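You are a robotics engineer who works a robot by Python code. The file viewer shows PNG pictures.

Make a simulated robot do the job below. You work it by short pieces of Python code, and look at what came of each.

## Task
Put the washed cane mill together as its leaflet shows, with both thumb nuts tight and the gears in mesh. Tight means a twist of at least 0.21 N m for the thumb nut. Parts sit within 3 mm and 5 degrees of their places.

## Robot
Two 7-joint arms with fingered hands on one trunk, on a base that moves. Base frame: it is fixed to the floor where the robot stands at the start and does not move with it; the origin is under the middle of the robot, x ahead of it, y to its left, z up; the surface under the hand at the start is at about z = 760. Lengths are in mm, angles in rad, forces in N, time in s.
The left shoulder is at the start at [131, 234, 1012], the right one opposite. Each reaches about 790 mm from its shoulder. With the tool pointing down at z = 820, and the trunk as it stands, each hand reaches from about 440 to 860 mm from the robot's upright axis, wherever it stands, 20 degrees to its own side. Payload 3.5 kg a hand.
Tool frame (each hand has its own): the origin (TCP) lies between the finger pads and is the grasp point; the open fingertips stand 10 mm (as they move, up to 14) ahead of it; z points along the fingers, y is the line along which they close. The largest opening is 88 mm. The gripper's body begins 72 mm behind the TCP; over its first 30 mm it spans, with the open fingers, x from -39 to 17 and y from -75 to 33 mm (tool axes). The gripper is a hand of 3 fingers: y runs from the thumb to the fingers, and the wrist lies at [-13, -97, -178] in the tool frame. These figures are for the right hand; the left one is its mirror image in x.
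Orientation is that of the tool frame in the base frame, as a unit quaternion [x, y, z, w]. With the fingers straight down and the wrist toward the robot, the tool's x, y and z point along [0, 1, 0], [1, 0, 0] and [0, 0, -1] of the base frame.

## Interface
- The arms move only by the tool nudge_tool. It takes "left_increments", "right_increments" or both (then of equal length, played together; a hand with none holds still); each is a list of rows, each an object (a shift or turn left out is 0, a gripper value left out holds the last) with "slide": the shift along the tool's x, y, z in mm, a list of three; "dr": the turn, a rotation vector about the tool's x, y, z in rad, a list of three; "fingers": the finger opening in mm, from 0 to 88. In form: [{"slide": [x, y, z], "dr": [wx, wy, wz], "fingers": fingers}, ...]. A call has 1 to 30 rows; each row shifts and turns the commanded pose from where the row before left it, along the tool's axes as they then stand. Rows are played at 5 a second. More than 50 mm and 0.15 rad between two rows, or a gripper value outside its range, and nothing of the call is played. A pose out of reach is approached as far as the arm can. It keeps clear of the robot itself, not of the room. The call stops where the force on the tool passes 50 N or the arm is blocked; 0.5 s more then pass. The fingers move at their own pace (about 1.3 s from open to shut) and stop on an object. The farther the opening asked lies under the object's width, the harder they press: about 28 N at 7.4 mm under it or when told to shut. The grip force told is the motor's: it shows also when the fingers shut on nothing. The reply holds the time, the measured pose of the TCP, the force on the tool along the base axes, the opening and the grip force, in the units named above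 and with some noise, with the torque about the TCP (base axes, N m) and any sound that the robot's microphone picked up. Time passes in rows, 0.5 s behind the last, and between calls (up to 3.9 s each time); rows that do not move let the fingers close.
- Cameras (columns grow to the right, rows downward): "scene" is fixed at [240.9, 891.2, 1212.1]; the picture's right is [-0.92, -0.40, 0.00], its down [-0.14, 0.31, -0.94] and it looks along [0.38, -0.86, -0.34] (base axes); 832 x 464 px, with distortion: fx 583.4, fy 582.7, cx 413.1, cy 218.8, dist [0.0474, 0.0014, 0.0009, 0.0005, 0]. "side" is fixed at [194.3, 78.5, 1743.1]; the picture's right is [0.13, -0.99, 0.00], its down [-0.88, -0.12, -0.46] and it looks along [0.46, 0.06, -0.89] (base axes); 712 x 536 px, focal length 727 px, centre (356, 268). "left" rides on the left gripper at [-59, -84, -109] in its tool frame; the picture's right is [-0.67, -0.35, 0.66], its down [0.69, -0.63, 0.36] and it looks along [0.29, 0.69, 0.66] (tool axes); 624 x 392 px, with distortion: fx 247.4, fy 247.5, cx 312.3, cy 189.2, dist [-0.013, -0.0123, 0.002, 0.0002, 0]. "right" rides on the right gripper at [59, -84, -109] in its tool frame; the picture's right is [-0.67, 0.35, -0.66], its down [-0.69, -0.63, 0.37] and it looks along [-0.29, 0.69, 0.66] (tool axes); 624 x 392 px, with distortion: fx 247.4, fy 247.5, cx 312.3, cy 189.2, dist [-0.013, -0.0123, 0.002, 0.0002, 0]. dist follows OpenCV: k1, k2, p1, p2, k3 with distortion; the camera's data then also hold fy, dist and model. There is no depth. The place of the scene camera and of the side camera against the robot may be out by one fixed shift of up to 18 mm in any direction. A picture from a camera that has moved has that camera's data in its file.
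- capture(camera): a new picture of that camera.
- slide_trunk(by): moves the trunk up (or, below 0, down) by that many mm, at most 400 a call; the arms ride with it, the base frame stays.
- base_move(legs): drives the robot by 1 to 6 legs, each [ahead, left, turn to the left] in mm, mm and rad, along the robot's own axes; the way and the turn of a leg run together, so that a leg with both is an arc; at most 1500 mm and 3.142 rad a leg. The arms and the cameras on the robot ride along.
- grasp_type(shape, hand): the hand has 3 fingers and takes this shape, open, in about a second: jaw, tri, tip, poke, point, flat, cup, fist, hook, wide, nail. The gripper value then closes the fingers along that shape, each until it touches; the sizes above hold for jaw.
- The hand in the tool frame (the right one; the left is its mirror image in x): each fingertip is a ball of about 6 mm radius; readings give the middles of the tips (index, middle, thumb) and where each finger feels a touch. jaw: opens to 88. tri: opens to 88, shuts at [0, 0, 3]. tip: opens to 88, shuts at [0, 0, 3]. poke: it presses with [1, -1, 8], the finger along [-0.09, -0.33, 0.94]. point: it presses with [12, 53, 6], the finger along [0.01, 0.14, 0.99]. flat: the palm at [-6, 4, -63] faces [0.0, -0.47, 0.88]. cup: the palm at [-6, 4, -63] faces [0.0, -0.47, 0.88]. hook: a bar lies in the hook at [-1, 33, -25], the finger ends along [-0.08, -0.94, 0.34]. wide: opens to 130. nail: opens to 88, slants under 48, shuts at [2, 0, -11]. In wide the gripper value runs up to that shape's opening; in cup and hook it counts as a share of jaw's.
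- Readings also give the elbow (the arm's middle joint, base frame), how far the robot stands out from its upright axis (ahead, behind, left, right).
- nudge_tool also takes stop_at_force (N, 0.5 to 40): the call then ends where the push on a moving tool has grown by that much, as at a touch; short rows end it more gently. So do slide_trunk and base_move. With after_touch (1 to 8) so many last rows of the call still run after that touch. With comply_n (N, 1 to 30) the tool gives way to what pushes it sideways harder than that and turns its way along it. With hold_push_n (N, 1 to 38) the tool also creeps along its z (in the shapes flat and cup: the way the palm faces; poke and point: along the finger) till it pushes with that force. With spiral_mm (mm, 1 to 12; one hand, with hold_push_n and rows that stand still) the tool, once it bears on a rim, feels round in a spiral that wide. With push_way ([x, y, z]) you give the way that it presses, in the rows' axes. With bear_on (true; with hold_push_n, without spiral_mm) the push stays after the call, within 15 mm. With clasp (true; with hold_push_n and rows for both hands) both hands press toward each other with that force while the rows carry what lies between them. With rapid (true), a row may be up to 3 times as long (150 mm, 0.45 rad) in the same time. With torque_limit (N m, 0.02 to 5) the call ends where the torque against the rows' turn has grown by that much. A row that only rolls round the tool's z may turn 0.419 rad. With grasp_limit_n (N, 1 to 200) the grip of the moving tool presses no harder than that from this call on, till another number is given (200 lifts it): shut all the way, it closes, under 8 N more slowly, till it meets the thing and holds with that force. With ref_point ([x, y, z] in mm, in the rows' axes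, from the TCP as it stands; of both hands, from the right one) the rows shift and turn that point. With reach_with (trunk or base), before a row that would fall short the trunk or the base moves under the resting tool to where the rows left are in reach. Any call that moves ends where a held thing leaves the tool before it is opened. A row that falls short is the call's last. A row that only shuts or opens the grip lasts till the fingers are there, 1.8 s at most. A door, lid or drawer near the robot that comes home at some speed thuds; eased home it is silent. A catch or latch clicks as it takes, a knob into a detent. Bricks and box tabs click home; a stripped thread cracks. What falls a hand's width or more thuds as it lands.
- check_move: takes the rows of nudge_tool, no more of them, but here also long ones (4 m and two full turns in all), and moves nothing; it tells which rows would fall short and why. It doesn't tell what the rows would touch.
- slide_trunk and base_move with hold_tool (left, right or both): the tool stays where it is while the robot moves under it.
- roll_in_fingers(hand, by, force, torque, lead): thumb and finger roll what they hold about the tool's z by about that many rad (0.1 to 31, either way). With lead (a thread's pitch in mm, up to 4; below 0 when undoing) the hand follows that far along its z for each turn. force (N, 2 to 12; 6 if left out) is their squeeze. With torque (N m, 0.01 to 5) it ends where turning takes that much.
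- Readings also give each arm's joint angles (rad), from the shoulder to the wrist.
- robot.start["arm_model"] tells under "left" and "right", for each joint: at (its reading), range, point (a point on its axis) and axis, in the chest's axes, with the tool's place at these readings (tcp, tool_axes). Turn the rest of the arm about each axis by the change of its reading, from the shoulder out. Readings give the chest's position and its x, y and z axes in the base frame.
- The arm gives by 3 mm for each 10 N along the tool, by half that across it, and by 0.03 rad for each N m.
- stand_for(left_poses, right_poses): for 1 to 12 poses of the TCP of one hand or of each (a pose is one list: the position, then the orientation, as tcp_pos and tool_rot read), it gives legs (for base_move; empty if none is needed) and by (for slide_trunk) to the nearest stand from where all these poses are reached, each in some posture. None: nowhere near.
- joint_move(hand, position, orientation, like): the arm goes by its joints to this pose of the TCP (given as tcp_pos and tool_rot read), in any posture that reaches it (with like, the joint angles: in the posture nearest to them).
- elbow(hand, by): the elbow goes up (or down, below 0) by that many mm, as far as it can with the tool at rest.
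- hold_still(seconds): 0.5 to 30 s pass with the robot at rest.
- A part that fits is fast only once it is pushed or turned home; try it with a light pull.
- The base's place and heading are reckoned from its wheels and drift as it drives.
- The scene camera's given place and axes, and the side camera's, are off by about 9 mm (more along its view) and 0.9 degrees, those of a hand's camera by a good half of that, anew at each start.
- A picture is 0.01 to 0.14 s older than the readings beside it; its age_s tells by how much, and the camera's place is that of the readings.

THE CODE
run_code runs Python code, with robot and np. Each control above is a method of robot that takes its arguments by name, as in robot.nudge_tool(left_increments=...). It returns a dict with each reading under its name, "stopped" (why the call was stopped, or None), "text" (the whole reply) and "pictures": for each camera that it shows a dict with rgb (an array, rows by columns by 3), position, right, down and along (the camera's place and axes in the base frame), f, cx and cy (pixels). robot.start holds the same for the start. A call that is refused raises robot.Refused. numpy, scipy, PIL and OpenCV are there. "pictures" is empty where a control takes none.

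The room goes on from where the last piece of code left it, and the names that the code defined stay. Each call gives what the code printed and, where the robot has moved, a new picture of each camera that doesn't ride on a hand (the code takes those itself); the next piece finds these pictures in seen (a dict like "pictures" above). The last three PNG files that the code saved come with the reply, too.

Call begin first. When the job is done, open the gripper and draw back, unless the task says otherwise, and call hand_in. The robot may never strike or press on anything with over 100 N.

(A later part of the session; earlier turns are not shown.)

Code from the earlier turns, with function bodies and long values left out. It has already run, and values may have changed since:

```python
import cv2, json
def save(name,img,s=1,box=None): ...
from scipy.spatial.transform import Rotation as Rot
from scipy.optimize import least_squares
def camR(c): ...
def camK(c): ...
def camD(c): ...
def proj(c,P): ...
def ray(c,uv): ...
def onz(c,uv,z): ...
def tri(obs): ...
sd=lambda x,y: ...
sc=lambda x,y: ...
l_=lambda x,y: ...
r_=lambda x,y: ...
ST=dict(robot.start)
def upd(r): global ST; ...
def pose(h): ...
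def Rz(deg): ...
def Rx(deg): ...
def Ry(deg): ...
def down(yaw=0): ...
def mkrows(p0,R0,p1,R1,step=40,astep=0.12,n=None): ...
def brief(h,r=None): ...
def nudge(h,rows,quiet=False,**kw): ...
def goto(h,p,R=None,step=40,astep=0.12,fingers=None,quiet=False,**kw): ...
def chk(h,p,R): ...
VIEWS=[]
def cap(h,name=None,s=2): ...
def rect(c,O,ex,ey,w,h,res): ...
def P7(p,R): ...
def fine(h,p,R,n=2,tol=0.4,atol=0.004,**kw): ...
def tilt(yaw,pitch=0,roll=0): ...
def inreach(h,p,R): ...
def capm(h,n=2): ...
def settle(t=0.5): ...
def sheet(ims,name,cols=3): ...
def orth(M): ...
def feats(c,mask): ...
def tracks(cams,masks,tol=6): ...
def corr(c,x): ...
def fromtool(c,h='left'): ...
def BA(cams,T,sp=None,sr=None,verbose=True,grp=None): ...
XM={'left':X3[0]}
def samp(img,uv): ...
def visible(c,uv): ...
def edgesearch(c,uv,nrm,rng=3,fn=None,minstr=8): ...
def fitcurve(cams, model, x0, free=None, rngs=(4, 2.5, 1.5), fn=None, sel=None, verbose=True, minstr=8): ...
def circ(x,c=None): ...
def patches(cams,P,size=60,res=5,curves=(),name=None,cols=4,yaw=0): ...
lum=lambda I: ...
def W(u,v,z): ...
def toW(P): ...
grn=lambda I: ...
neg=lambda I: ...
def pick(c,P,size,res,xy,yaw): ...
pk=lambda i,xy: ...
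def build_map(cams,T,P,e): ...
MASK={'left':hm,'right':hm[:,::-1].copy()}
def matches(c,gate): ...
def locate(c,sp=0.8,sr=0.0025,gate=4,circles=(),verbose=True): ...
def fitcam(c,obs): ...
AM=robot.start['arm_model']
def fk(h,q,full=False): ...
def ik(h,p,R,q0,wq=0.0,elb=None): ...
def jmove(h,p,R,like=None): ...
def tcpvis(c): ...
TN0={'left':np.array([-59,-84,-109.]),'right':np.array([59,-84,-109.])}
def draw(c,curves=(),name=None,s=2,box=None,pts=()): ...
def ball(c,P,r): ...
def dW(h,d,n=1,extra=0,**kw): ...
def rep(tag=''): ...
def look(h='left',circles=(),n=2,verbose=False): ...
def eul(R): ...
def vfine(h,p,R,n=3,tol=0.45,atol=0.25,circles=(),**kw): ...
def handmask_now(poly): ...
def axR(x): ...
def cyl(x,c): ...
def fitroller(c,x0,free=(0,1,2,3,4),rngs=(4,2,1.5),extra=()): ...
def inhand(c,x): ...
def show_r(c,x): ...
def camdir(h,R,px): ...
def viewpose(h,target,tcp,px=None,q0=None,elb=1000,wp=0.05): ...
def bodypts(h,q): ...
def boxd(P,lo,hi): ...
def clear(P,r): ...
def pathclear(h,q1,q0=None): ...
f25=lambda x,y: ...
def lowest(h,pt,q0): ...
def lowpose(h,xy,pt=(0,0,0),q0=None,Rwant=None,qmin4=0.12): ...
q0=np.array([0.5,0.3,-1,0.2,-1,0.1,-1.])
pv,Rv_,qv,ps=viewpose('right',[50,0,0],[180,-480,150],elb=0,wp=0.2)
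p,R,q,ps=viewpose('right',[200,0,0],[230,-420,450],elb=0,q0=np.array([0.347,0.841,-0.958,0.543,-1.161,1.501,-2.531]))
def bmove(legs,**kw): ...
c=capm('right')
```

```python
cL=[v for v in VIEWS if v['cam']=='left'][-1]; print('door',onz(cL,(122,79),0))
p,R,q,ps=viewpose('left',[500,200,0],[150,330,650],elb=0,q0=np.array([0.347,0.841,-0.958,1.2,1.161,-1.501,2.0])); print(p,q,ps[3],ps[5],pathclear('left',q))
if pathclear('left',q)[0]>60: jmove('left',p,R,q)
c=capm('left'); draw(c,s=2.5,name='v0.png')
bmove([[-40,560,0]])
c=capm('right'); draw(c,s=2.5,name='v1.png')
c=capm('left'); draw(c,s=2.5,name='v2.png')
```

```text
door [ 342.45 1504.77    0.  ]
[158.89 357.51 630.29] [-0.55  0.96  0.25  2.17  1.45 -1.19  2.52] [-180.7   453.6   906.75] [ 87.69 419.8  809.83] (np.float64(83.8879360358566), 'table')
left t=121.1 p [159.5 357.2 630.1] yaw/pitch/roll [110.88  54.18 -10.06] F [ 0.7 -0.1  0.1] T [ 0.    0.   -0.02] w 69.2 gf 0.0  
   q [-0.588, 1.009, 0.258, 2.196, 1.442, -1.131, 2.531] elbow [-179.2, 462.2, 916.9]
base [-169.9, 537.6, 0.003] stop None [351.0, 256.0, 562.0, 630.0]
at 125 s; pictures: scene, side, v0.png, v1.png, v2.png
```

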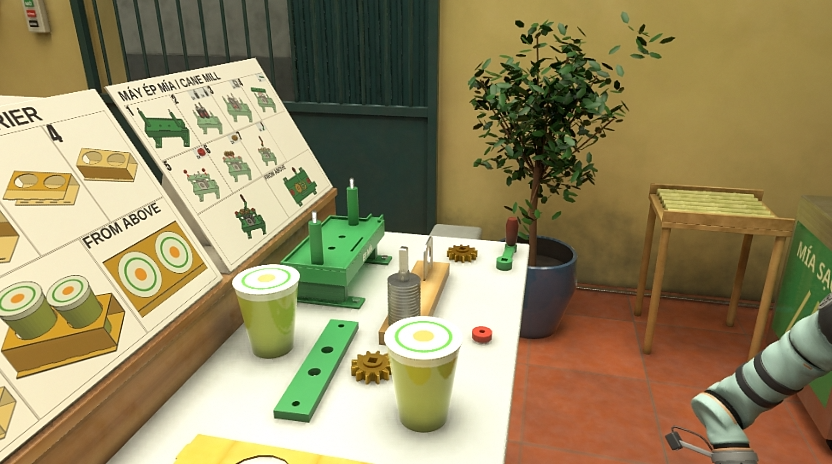

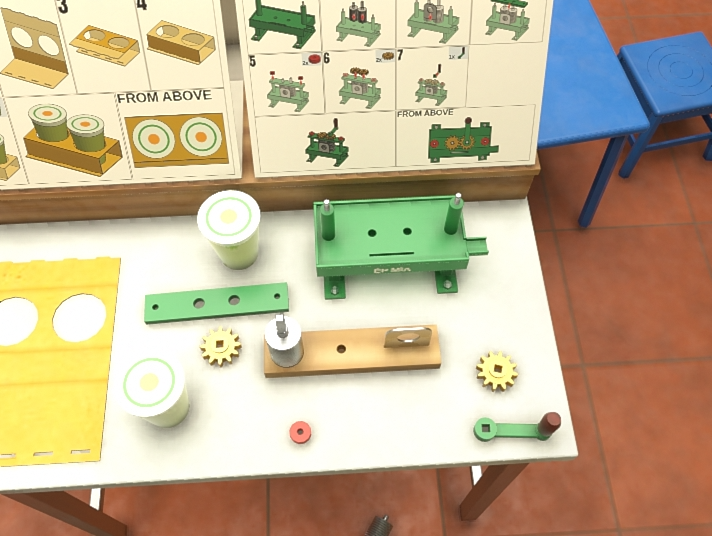

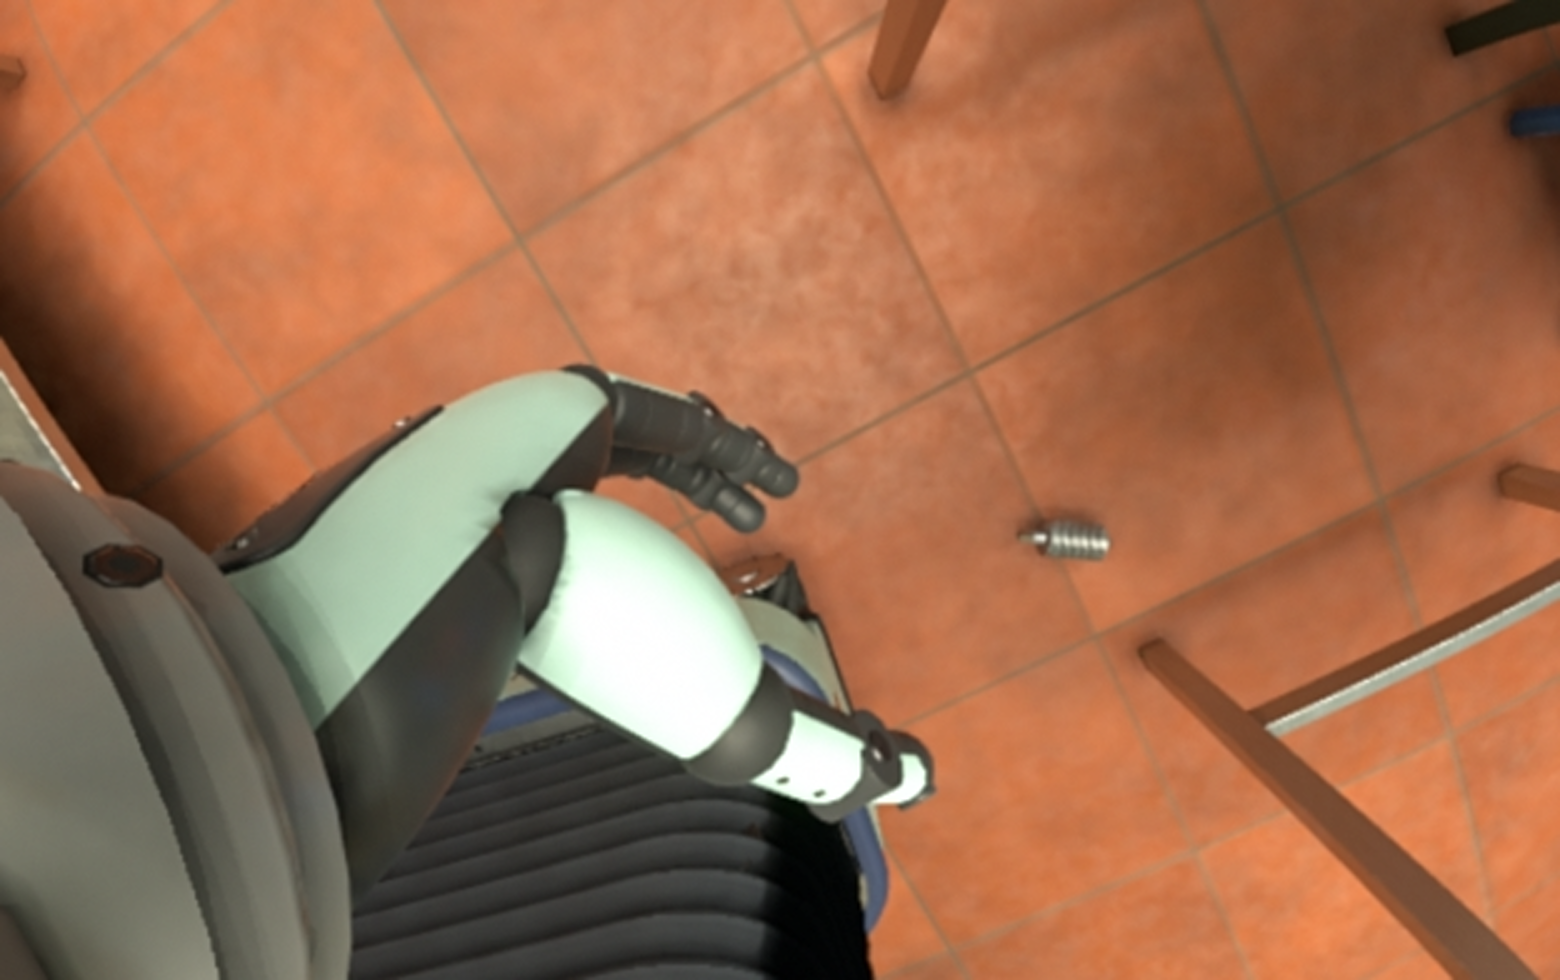

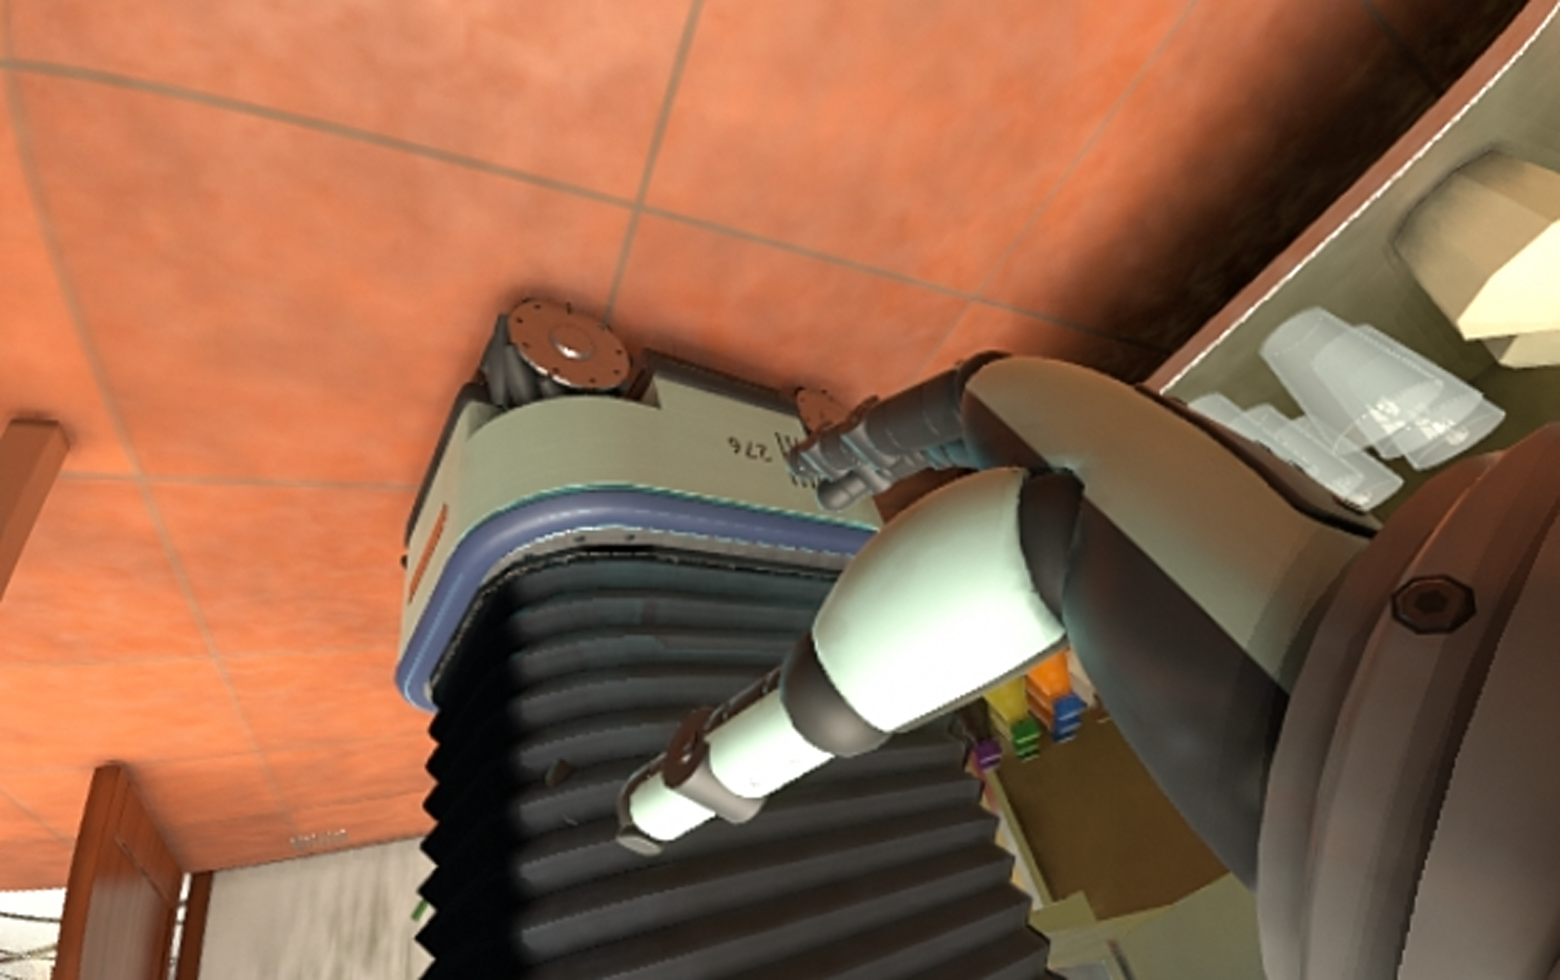

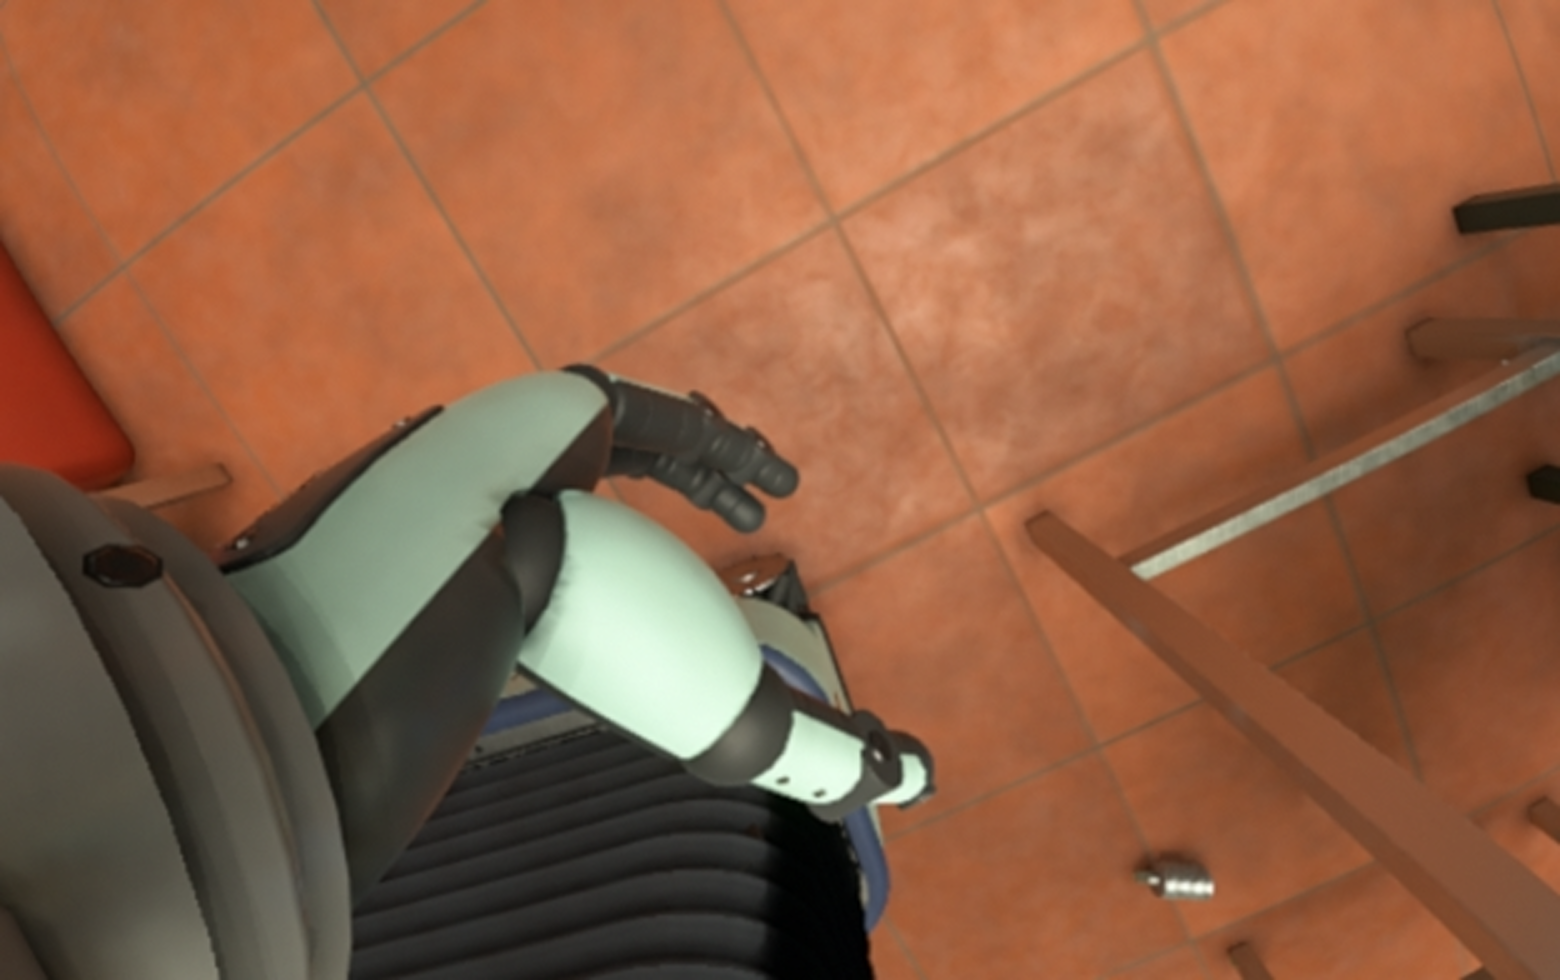

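```python
def redspots(c):
    im=c['rgb'].astype(float);r,g,b_=im[...,0],im[...,1],im[...,2]
    red=(r-g)/(r+g+10); bg=cv2.medianBlur((red*200+50).clip(0,255).astype(np.uint8),21)/200.-0.25
    m=((red-bg>0.07)&(red>0.33)&(abs(g-b_)<0.3*g+6)).astype(np.uint8); n,lab,st,ce=cv2.connectedComponentsWithStats(m)
    return [(ce[i].round(0),st[i,4]) for i in range(1,n) if 2<=st[i,4]<400]
ims=[]
for h,tg,tcp in [('right',[-600,0,0],[-100,50,400]),('right',[-100,-600,0],[-50,50,500]),('right',[800,-200,0],[0,80,450])]:
    p,R,q,ps=viewpose(h,tg,tcp,elb=0); print(p,q,ps[3],ps[5],min(P[0]-r for t in np.linspace(0,1,10) for P,r in bodypts(h,q*t+(1-t)*np.array(ST[h+'_joint angles']))),pathclear(h,q))
    if min(P[0]-r for t in np.linspace(0,1,10) for P,r in bodypts(h,q*t+(1-t)*np.array(ST[h+'_joint angles'])))<-400 or pathclear(h,q)[0]<60: continue
    try: jmove(h,p,R,q)
    except robot.Refused as e: print(e); continue
    c=capm(h); ims.append(draw(c,s=2.5,name='v%d.png'%len(ims)))
for v in VIEWS[-16:]:
    if v['cam'] in('left','right'): print(v['id'],v['cam'],[(tuple(u),a,onz(v,u,5).round(0)[:2]) for u,a in redspots(v) if ray(v,u)[2]<-0.05][:8])
```

```text
-99.3  47.6 400.3] yaw/pitch/roll [-104.03   22.06  -71.66] F [ 0.6 -1.   0.2] T [-0.01 -0.02 -0.03] w 87.7 gf 0.0  
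   q [0.552, 0.796, -1.658, 0.705, -2.04, 1.471, -2.25] elbow [22.5, 115.8, 778.5]
[ -6.76  51.38 475.41] [ 1.03  0.95 -2.27  1.67 -2.62  1.58  0.18] [115.74  98.33 863.09] [ 52.04 198.96 601.6 ] -130.51612569109068 (np.float64(244.0170425821604), 'table')
right t=128.6 p [ -6.9  51.3 476. ] yaw/pitch/roll [-126.23  -21.28    8.99] F [-0.7 -0.5 -0.3] T [-0.03  0.    0.  ] w 87.7 gf 0.1  
   q [1.023, 0.969, -2.265, 1.693, -2.644, 1.588, 0.188] elbow [118.2, 93.9, 863.1]
[126.21 248.75 458.58] [ 1.27  0.24 -2.57  1.61 -2.86  1.93  0.3 ] [179.67 300.86 818.65] [ 37.39 382.42 582.72] -110.55038884731444 (np.float64(137.36134117676625), 'table')
right t=130.2 p [126.2 250.4 458.5] yaw/pitch/roll [-89.52 -15.52  24.75] F [-0.3  0.1 -0.5] T [-0.01  0.03  0.04] w 87.7 gf 0.2  
   q [1.267, 0.244, -2.555, 1.621, -2.869, 1.948, 0.297] elbow [181.3, 302.1, 819.8]
59 left [((np.float64(613.0), np.float64(16.0)), np.int32(56), array([ 670., -771.])), ((np.float64(347.0), np.float64(230.0)), np.int32(2), array([516., 452.])), ((np.float64(614.0), np.float64(259.0)), np.int32(3), array([  15., -277.]))]
60 left [((np.float64(513.0), np.float64(24.0)), np.int32(63), array([ 155., -388.])), ((np.float64(310.0), np.float64(96.0)), np.int32(73), array([910., -95.])), ((np.float64(305.0), np.float64(93.0)), np.int32(14), array([ 942., -109.]))]
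61 left [((np.float64(400.0), np.float64(234.0)), np.int32(5), array([-875.,  516.])), ((np.float64(404.0), np.float64(248.0)), np.int32(14), array([-1004.,   508.])), ((np.float64(206.0), np.float64(274.0)), np.int32(63), array([-958., 1929.])), ((np.float64(223.0), np.float64(289.0)), np.int32(85), array([-1164.,  1905.])), ((np.float64(198.0), np.float64(288.0)), np.int32(39), array([-1110.,  2108.])), ((np.float64(238.0), np.float64(292.0)), np.int32(29), array([-1228.,  1804.])), ((np.float64(189.0), np.float64(306.0)), np.int32(100), array([-1341.,  2366.])), ((np.float64(258.0), np.float64(303.0)), np.int32(91), array([-1410.,  1716.]))]
62 right [((np.float64(224.0), np.float64(302.0)), np.int32(4), array([-610., -137.])), ((np.float64(373.0), np.float64(390.0)), np.int32(22), array([-3575.,  -535.]))]
63 right [((np.float64(2.0), np.float64(200.0)), np.int32(5), array([  85., -139.])), ((np.float64(348.0), np.float64(212.0)), np.int32(8), array([-4200.,   188.]))]
64 right [((np.float64(537.0), np.float64(8.0)), np.int32(43), array([-641., -195.])), ((np.float64(530.0), np.float64(14.0)), np.int32(2), array([-625., -178.])), ((np.float64(530.0), np.float64(16.0)), np.int32(2), array([-630., -172.])), ((np.float64(531.0), np.float64(22.0)), np.int32(2), array([-649., -150.])), ((np.float64(526.0), np.float64(32.0)), np.int32(2), array([-653., -116.])), ((np.float64(524.0), np.float64(37.0)), np.int32(5), array([-657.,  -98.])), ((np.float64(519.0), np.float64(48.0)), np.int32(3), array([-665.,  -58.])), ((np.float64(513.0), np.float64(63.0)), np.int32(7), array([-681.,    4.]))]
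65 right [((np.float64(561.0), np.float64(90.0)), np.int32(5), array([-580., -515.])), ((np.float64(588.0), np.float64(94.0)), np.int32(2), array([-704., -550.])), ((np.float64(572.0), np.float64(98.0)), np.int32(8), array([-660., -518.])), ((np.float64(583.0), np.float64(97.0)), np.int32(3), array([-699., -537.])), ((np.float64(592.0), np.float64(98.0)), np.int32(6), array([-743., -550.])), ((np.float64(566.0), np.float64(102.0)), np.int32(2), array([-657., -501.])), ((np.float64(588.0), np.float64(100.0)), np.int32(2), array([-737., -540.])), ((np.float64(598.0), np.float64(103.0)), np.int32(7), array([-800., -552.]))]
66 right [((np.float64(539.0), np.float64(211.0)), np.int32(5), array([-185., -856.])), ((np.float64(543.0), np.float64(213.0)), np.int32(5), array([-197., -868.])), ((np.float64(548.0), np.float64(213.0)), np.int32(5), array([-204., -881.])), ((np.float64(576.0), np.float64(231.0)), np.int32(2), array([-317., -983.])), ((np.float64(583.0), np.float64(234.0)), np.int32(2), array([ -344., -1011.])), ((np.float64(586.0), np.float64(244.0)), np.int32(34), array([ -400., -1039.])), ((np.float64(557.0), np.float64(239.0)), np.int32(3), array([-319., -933.])), ((np.float64(561.0), np.float64(240.0)), np.int32(2), array([-330., -947.]))]
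67 right [((np.float64(457.0), np.float64(111.0)), np.int32(3), array([-593., -523.])), ((np.float64(463.0), np.float64(121.0)), np.int32(41), array([-663., -513.])), ((np.float64(522.0), np.float64(125.0)), np.int32(28), array([-972., -631.])), ((np.float64(454.0), np.float64(128.0)), np.int32(4), array([-660., -479.])), ((np.float64(451.0), np.float64(137.0)), np.int32(3), array([-693., -450.])), ((np.float64(434.0), np.float64(144.0)), np.int32(49), array([-654., -399.])), ((np.float64(445.0), np.float64(143.0)), np.int32(9), array([-699., -422.])), ((np.float64(254.0), np.float64(152.0)), np.int32(8), array([ -76., -143.]))]
68 left [((np.float64(345.0), np.float64(380.0)), np.int32(14), array([ -13., -511.])), ((np.float64(347.0), np.float64(390.0)), np.int32(5), array([ -20., -563.]))]
69 right [((np.float64(610.0), np.float64(0.0)), np.int32(2), array([-736., -413.])), ((np.float64(579.0), np.float64(15.0)), np.int32(7), array([-682., -316.])), ((np.float64(590.0), np.float64(22.0)), np.int32(4), array([-749., -340.])), ((np.float64(582.0), np.float64(27.0)), np.int32(6), array([-740., -316.])), ((np.float64(576.0), np.float64(37.0)), np.int32(3), array([-760., -295.])), ((np.float64(508.0), np.float64(75.0)), np.int32(3), array([-670., -110.])), ((np.float64(528.0), np.float64(84.0)), np.int32(3), array([-789., -140.])), ((np.float64(511.0), np.float64(99.0)), np.int32(20), array([-795.,  -82.]))]
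70 left [((np.float64(0.0), np.float64(96.0)), np.int32(2), array([-804., 1433.])), ((np.float64(52.0), np.float64(188.0)), np.int32(2), array([-768., 1097.])), ((np.float64(34.0), np.float64(195.0)), np.int32(14), array([-850., 1098.])), ((np.float64(346.0), np.float64(384.0)), np.int32(20), array([-55.,  41.]))]
71 right [((np.float64(410.0), np.float64(9.0)), np.int32(2), array([-314., -849.])), ((np.float64(414.0), np.float64(14.0)), np.int32(7), array([-339., -904.])), ((np.float64(401.0), np.float64(17.0)), np.int32(16), array([-336., -813.])), ((np.float64(410.0), np.float64(23.0)), np.int32(14), array([-374., -913.])), ((np.float64(402.0), np.float64(37.0)), np.int32(12), array([-429., -913.])), ((np.float64(397.0), np.float64(47.0)), np.int32(31), array([-473., -919.])), ((np.float64(390.0), np.float64(63.0)), np.int32(3), array([-555., -941.])), ((np.float64(377.0), np.float64(89.0)), np.int32(16), array([-710., -966.]))]
72 right [((np.float64(196.0), np.float64(93.0)), np.int32(8), array([ -223., -1218.])), ((np.float64(227.0), np.float64(144.0)), np.int32(5), array([-342., -845.])), ((np.float64(237.0), np.float64(147.0)), np.int32(17), array([-394., -854.])), ((np.float64(223.0), np.float64(149.0)), np.int32(9), array([-315., -791.])), ((np.float64(255.0), np.float64(153.0)), np.int32(5), array([-497., -866.])), ((np.float64(259.0), np.float64(155.0)), np.int32(3), array([-520., -863.])), ((np.float64(384.0), np.float64(178.0)), np.int32(11), array([-2508., -1520.])), ((np.float64(378.0), np.float64(179.0)), np.int32(11), array([-2231., -1387.]))]
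73 right [((np.float64(30.0), np.float64(22.0)), np.int32(2), array([2011., -737.])), ((np.float64(380.0), np.float64(179.0)), np.int32(29), array([ -166., -1066.])), ((np.float64(368.0), np.float64(181.0)), np.int32(11), array([ -92., -950.])), ((np.float64(362.0), np.float64(183.0)), np.int32(2), array([ -59., -885.])), ((np.float64(369.0), np.float64(184.0)), np.int32(3), array([-100., -919.])), ((np.float64(375.0), np.float64(185.0)), np.int32(3), array([-137., -946.])), ((np.float64(344.0), np.float64(187.0)), np.int32(8), array([  28., -738.])), ((np.float64(354.0), np.float64(193.0)), np.int32(3), array([ -29., -732.]))]
at 130 s; pictures: scene, side, v0.png, v1.png, v2.png
```

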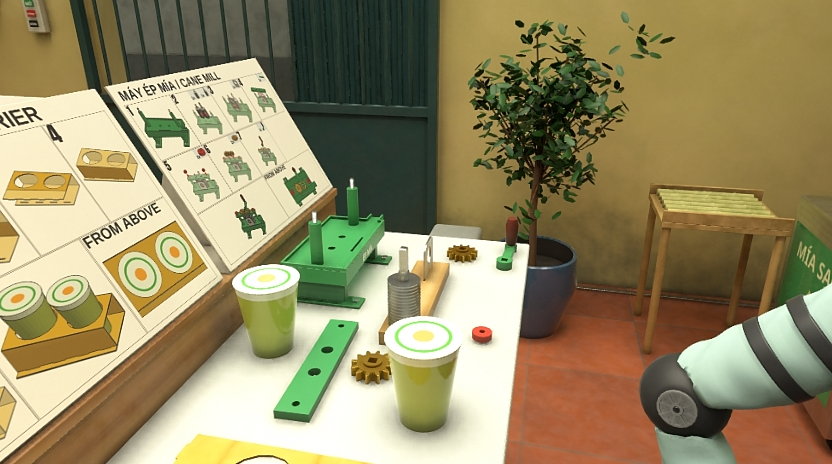

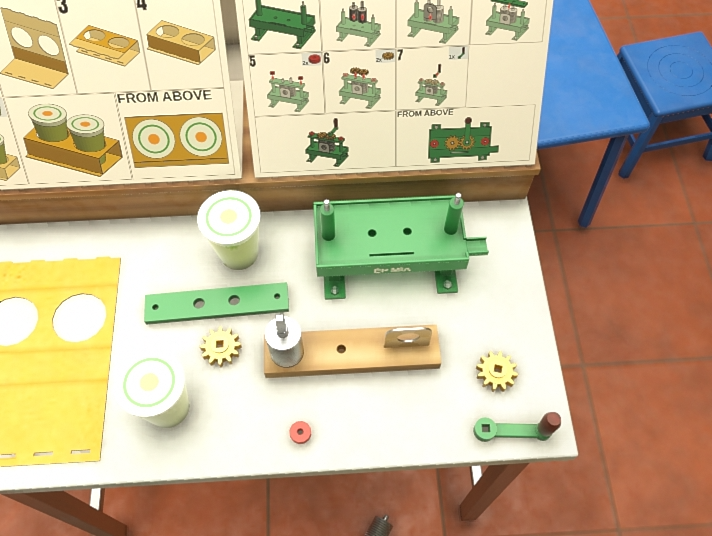

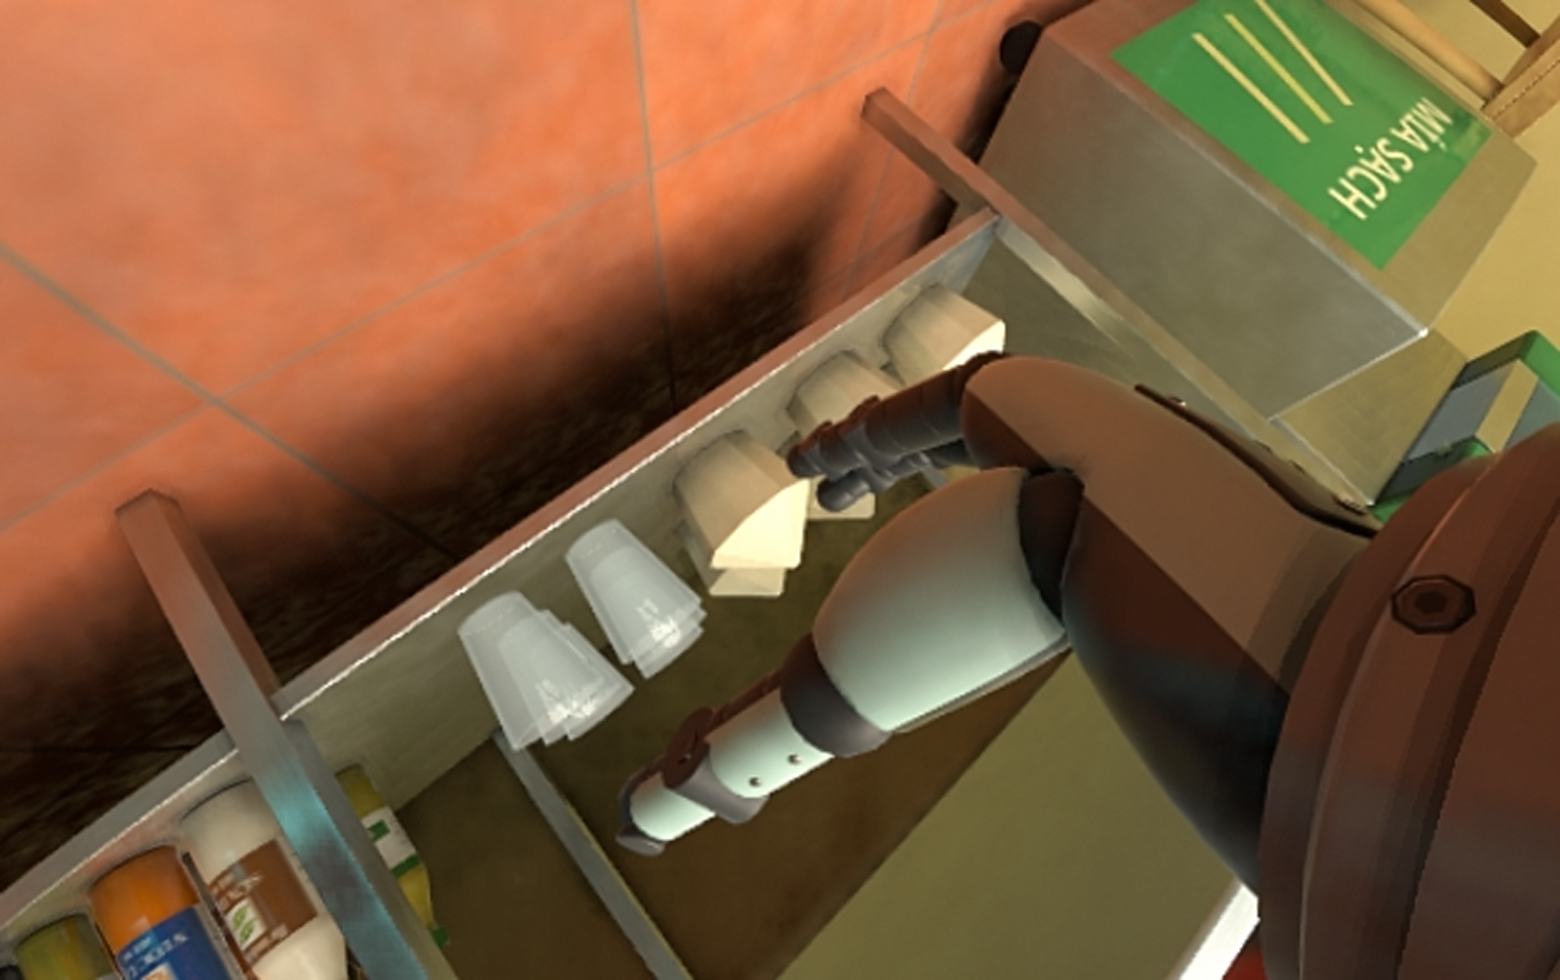

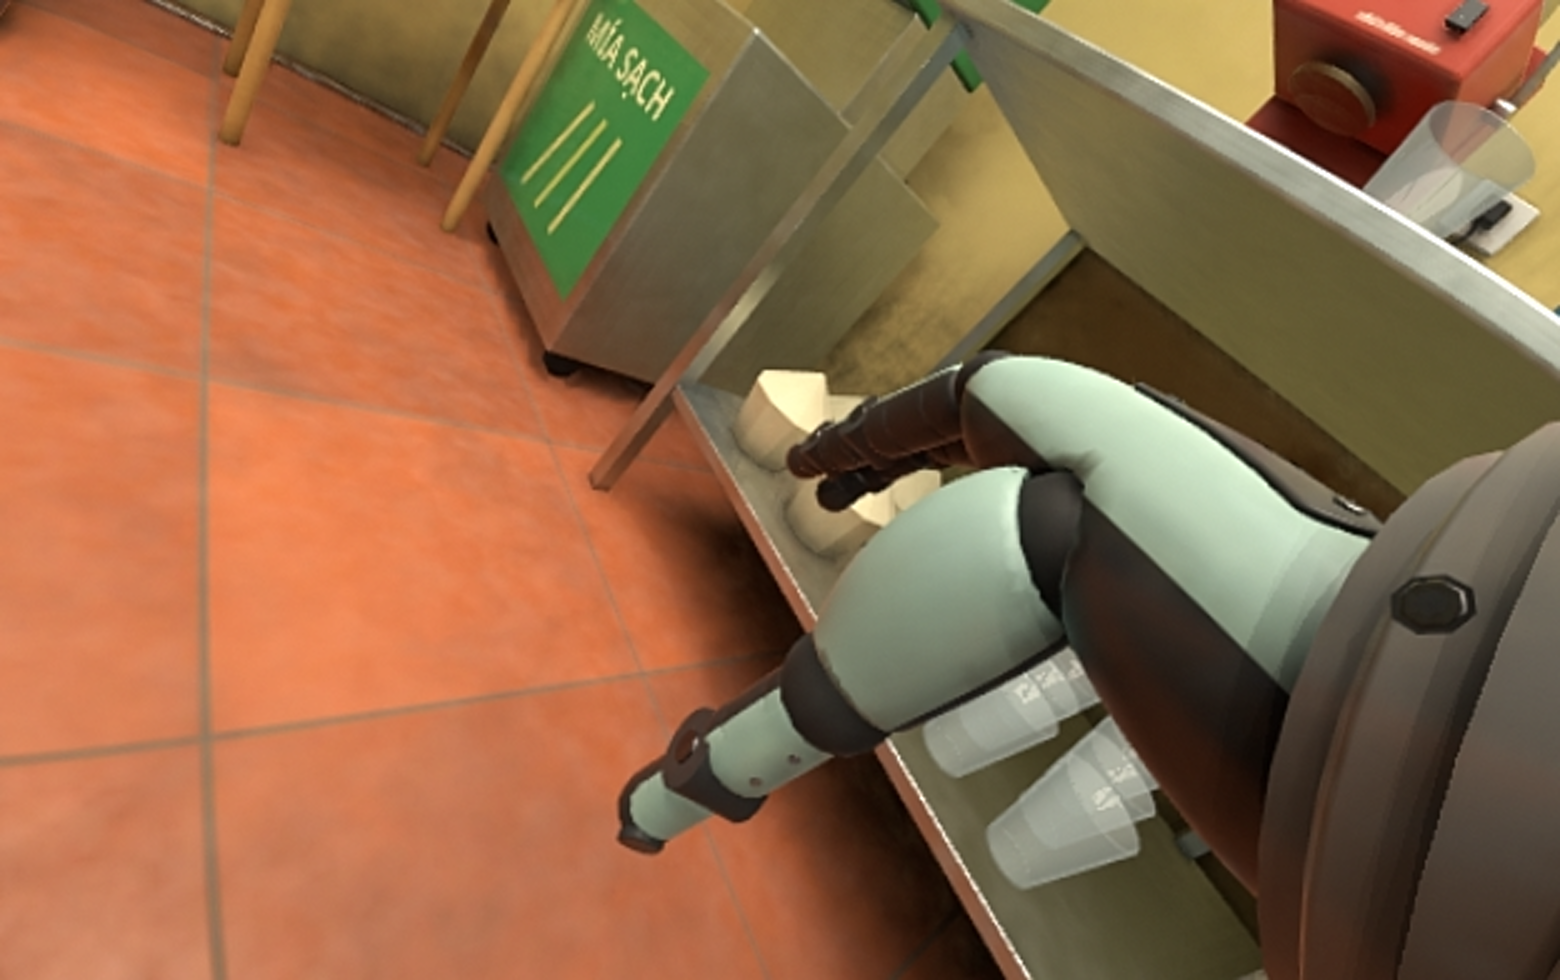

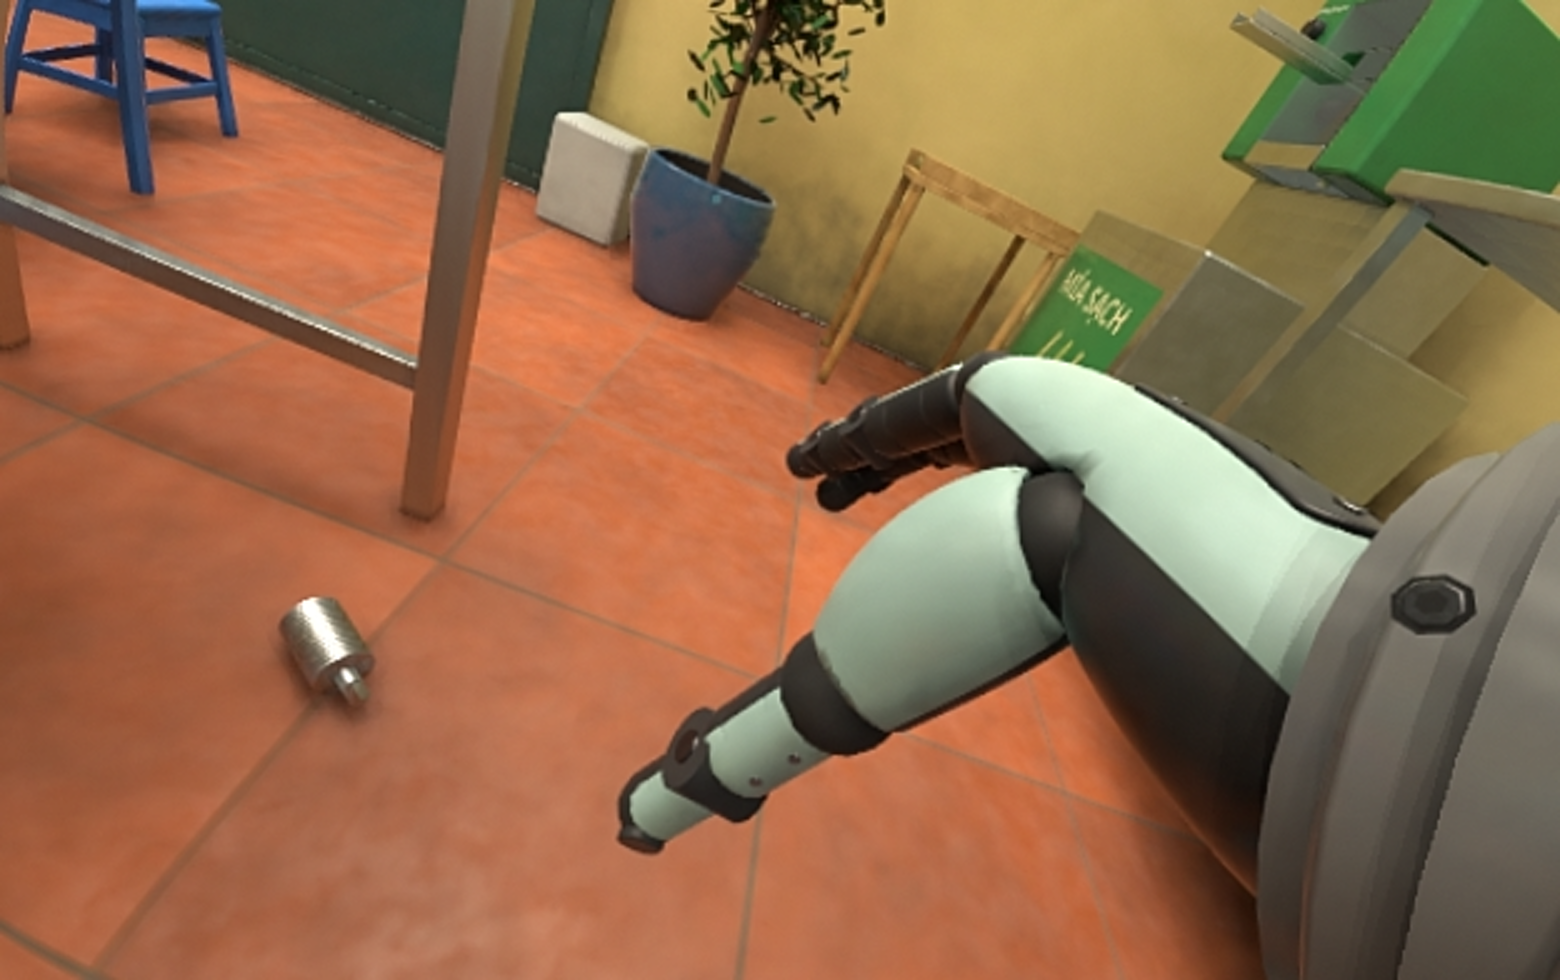

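```python
def enh(im): return (255*(im/255.)**0.55).astype(np.uint8)
sheet([enh(draw(VIEWS[i],s=8,box=(290,300,380,392))) for i in (68,70)],'a.png',2)
sheet([enh(draw(VIEWS[59],s=4,box=(430,200,624,392))),enh(draw(VIEWS[60],s=4,box=(430,20,624,212)))],'b.png',2)
print(ST['robot x, y, heading'],ST['left_elbow'],pose('left')[0])
```

```text
[-169.9, 537.4, 0.003] [-216.2, 1030.5, 918.8] [120.9 928.3 631.7]
at 130 s; pictures: a.png, b.png
```

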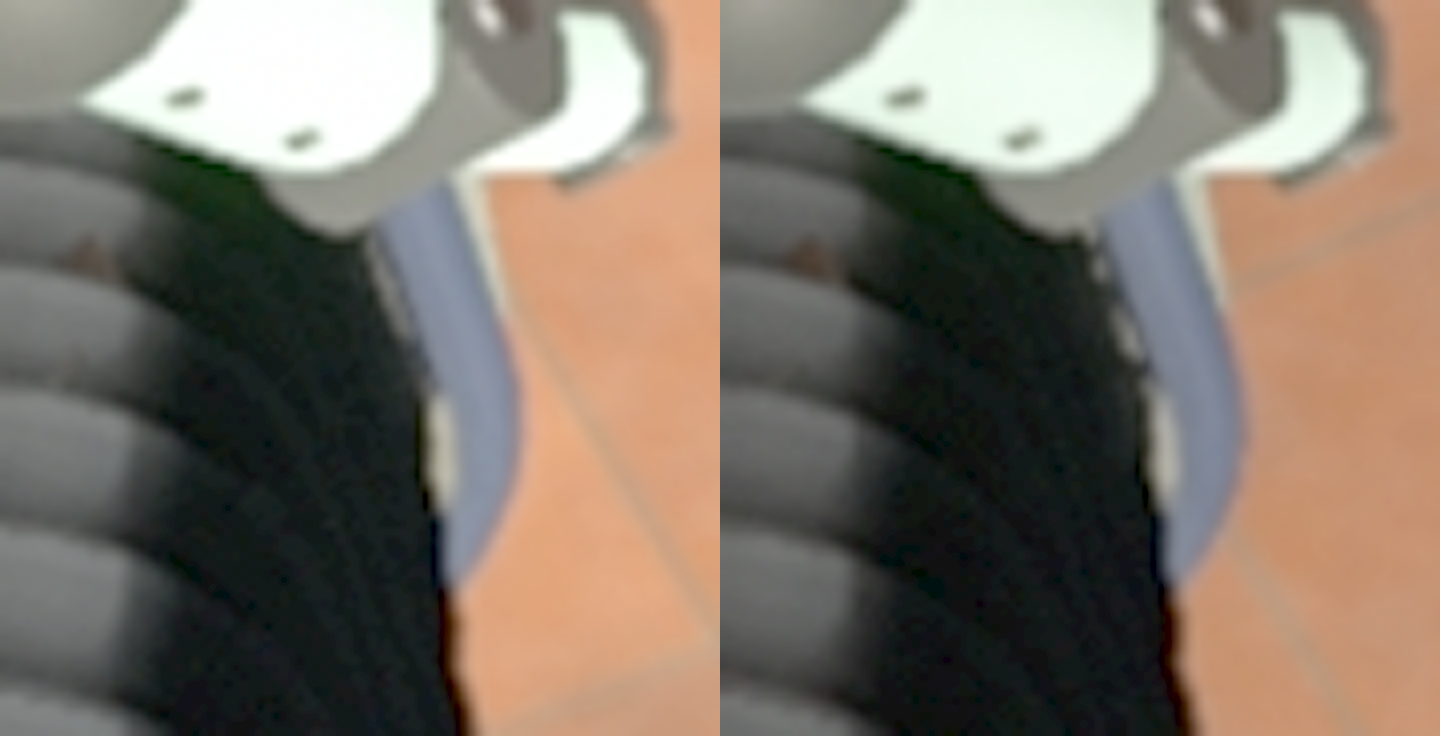

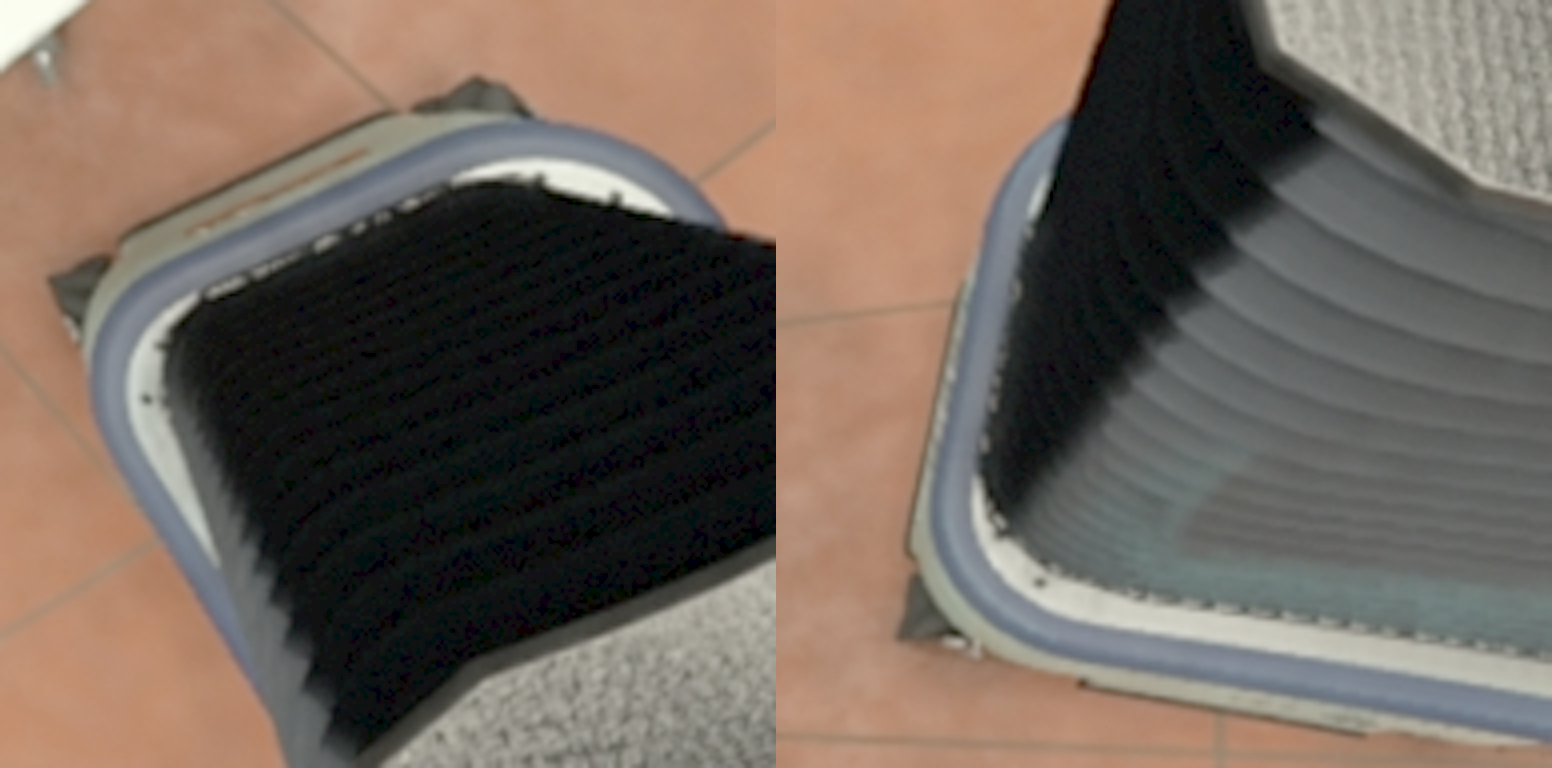

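```python
def mosaic(views,x0=-1200,x1=2000,y0=-1600,y1=2000,res=0.4):
    xs=np.arange(x1,x0,-1/res);ys=np.arange(y1,y0,-1/res);X,Y=np.meshgrid(xs,ys,indexing='ij');P=np.stack([X,Y,0*X+5],-1).reshape(-1,3)
    best=np.full(len(P),1e9);out=np.zeros((len(P),3),np.uint8)
    for v in views:
        c=corr(v,XM[v['cam']]);q=(P-c['position'])@camR(c).T;ok=(q[:,2]>50)&(np.hypot(q[:,0],q[:,1])<1.65*q[:,2]);idx=np.where(ok)[0]
        uv=proj(c,P[idx]);c['mask']=MASK.get(v['cam'],np.zeros(v['rgb'].shape[:2],np.uint8));vis=visible(c,uv);idx=idx[vis];uv=uv[vis]
        col=samp(v['rgb'],uv);fl=(col[:,0]>1.4*col[:,1])&(col[:,0]>60)
        d=np.linalg.norm(P[idx]-c['position'],axis=1);sc_=d*np.sqrt(d/c['position'][2])/c['f']
        s=fl&(sc_<best[idx]);best[idx[s]]=sc_[s];out[idx[s]]=col[s]
    out[best>9]//=3
    im=out.reshape(X.shape+(3,)).copy()
    for x in range(-1000,x1,500): cv2.putText(im,str(x),(2,int((x1-x)*res)),0,.5,(255,255,255))
    for y in range(-1500,y1,500): cv2.putText(im,str(y),(int((y1-y)*res),14),0,.5,(255,255,255))
    return im
sv=[dict(seen['side'],cam='side'),dict(seen['scene'],cam='scene')]
save('a.png',mosaic(VIEWS[58:]+sv))
```

```text
at 130 s; pictures: a.png
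```

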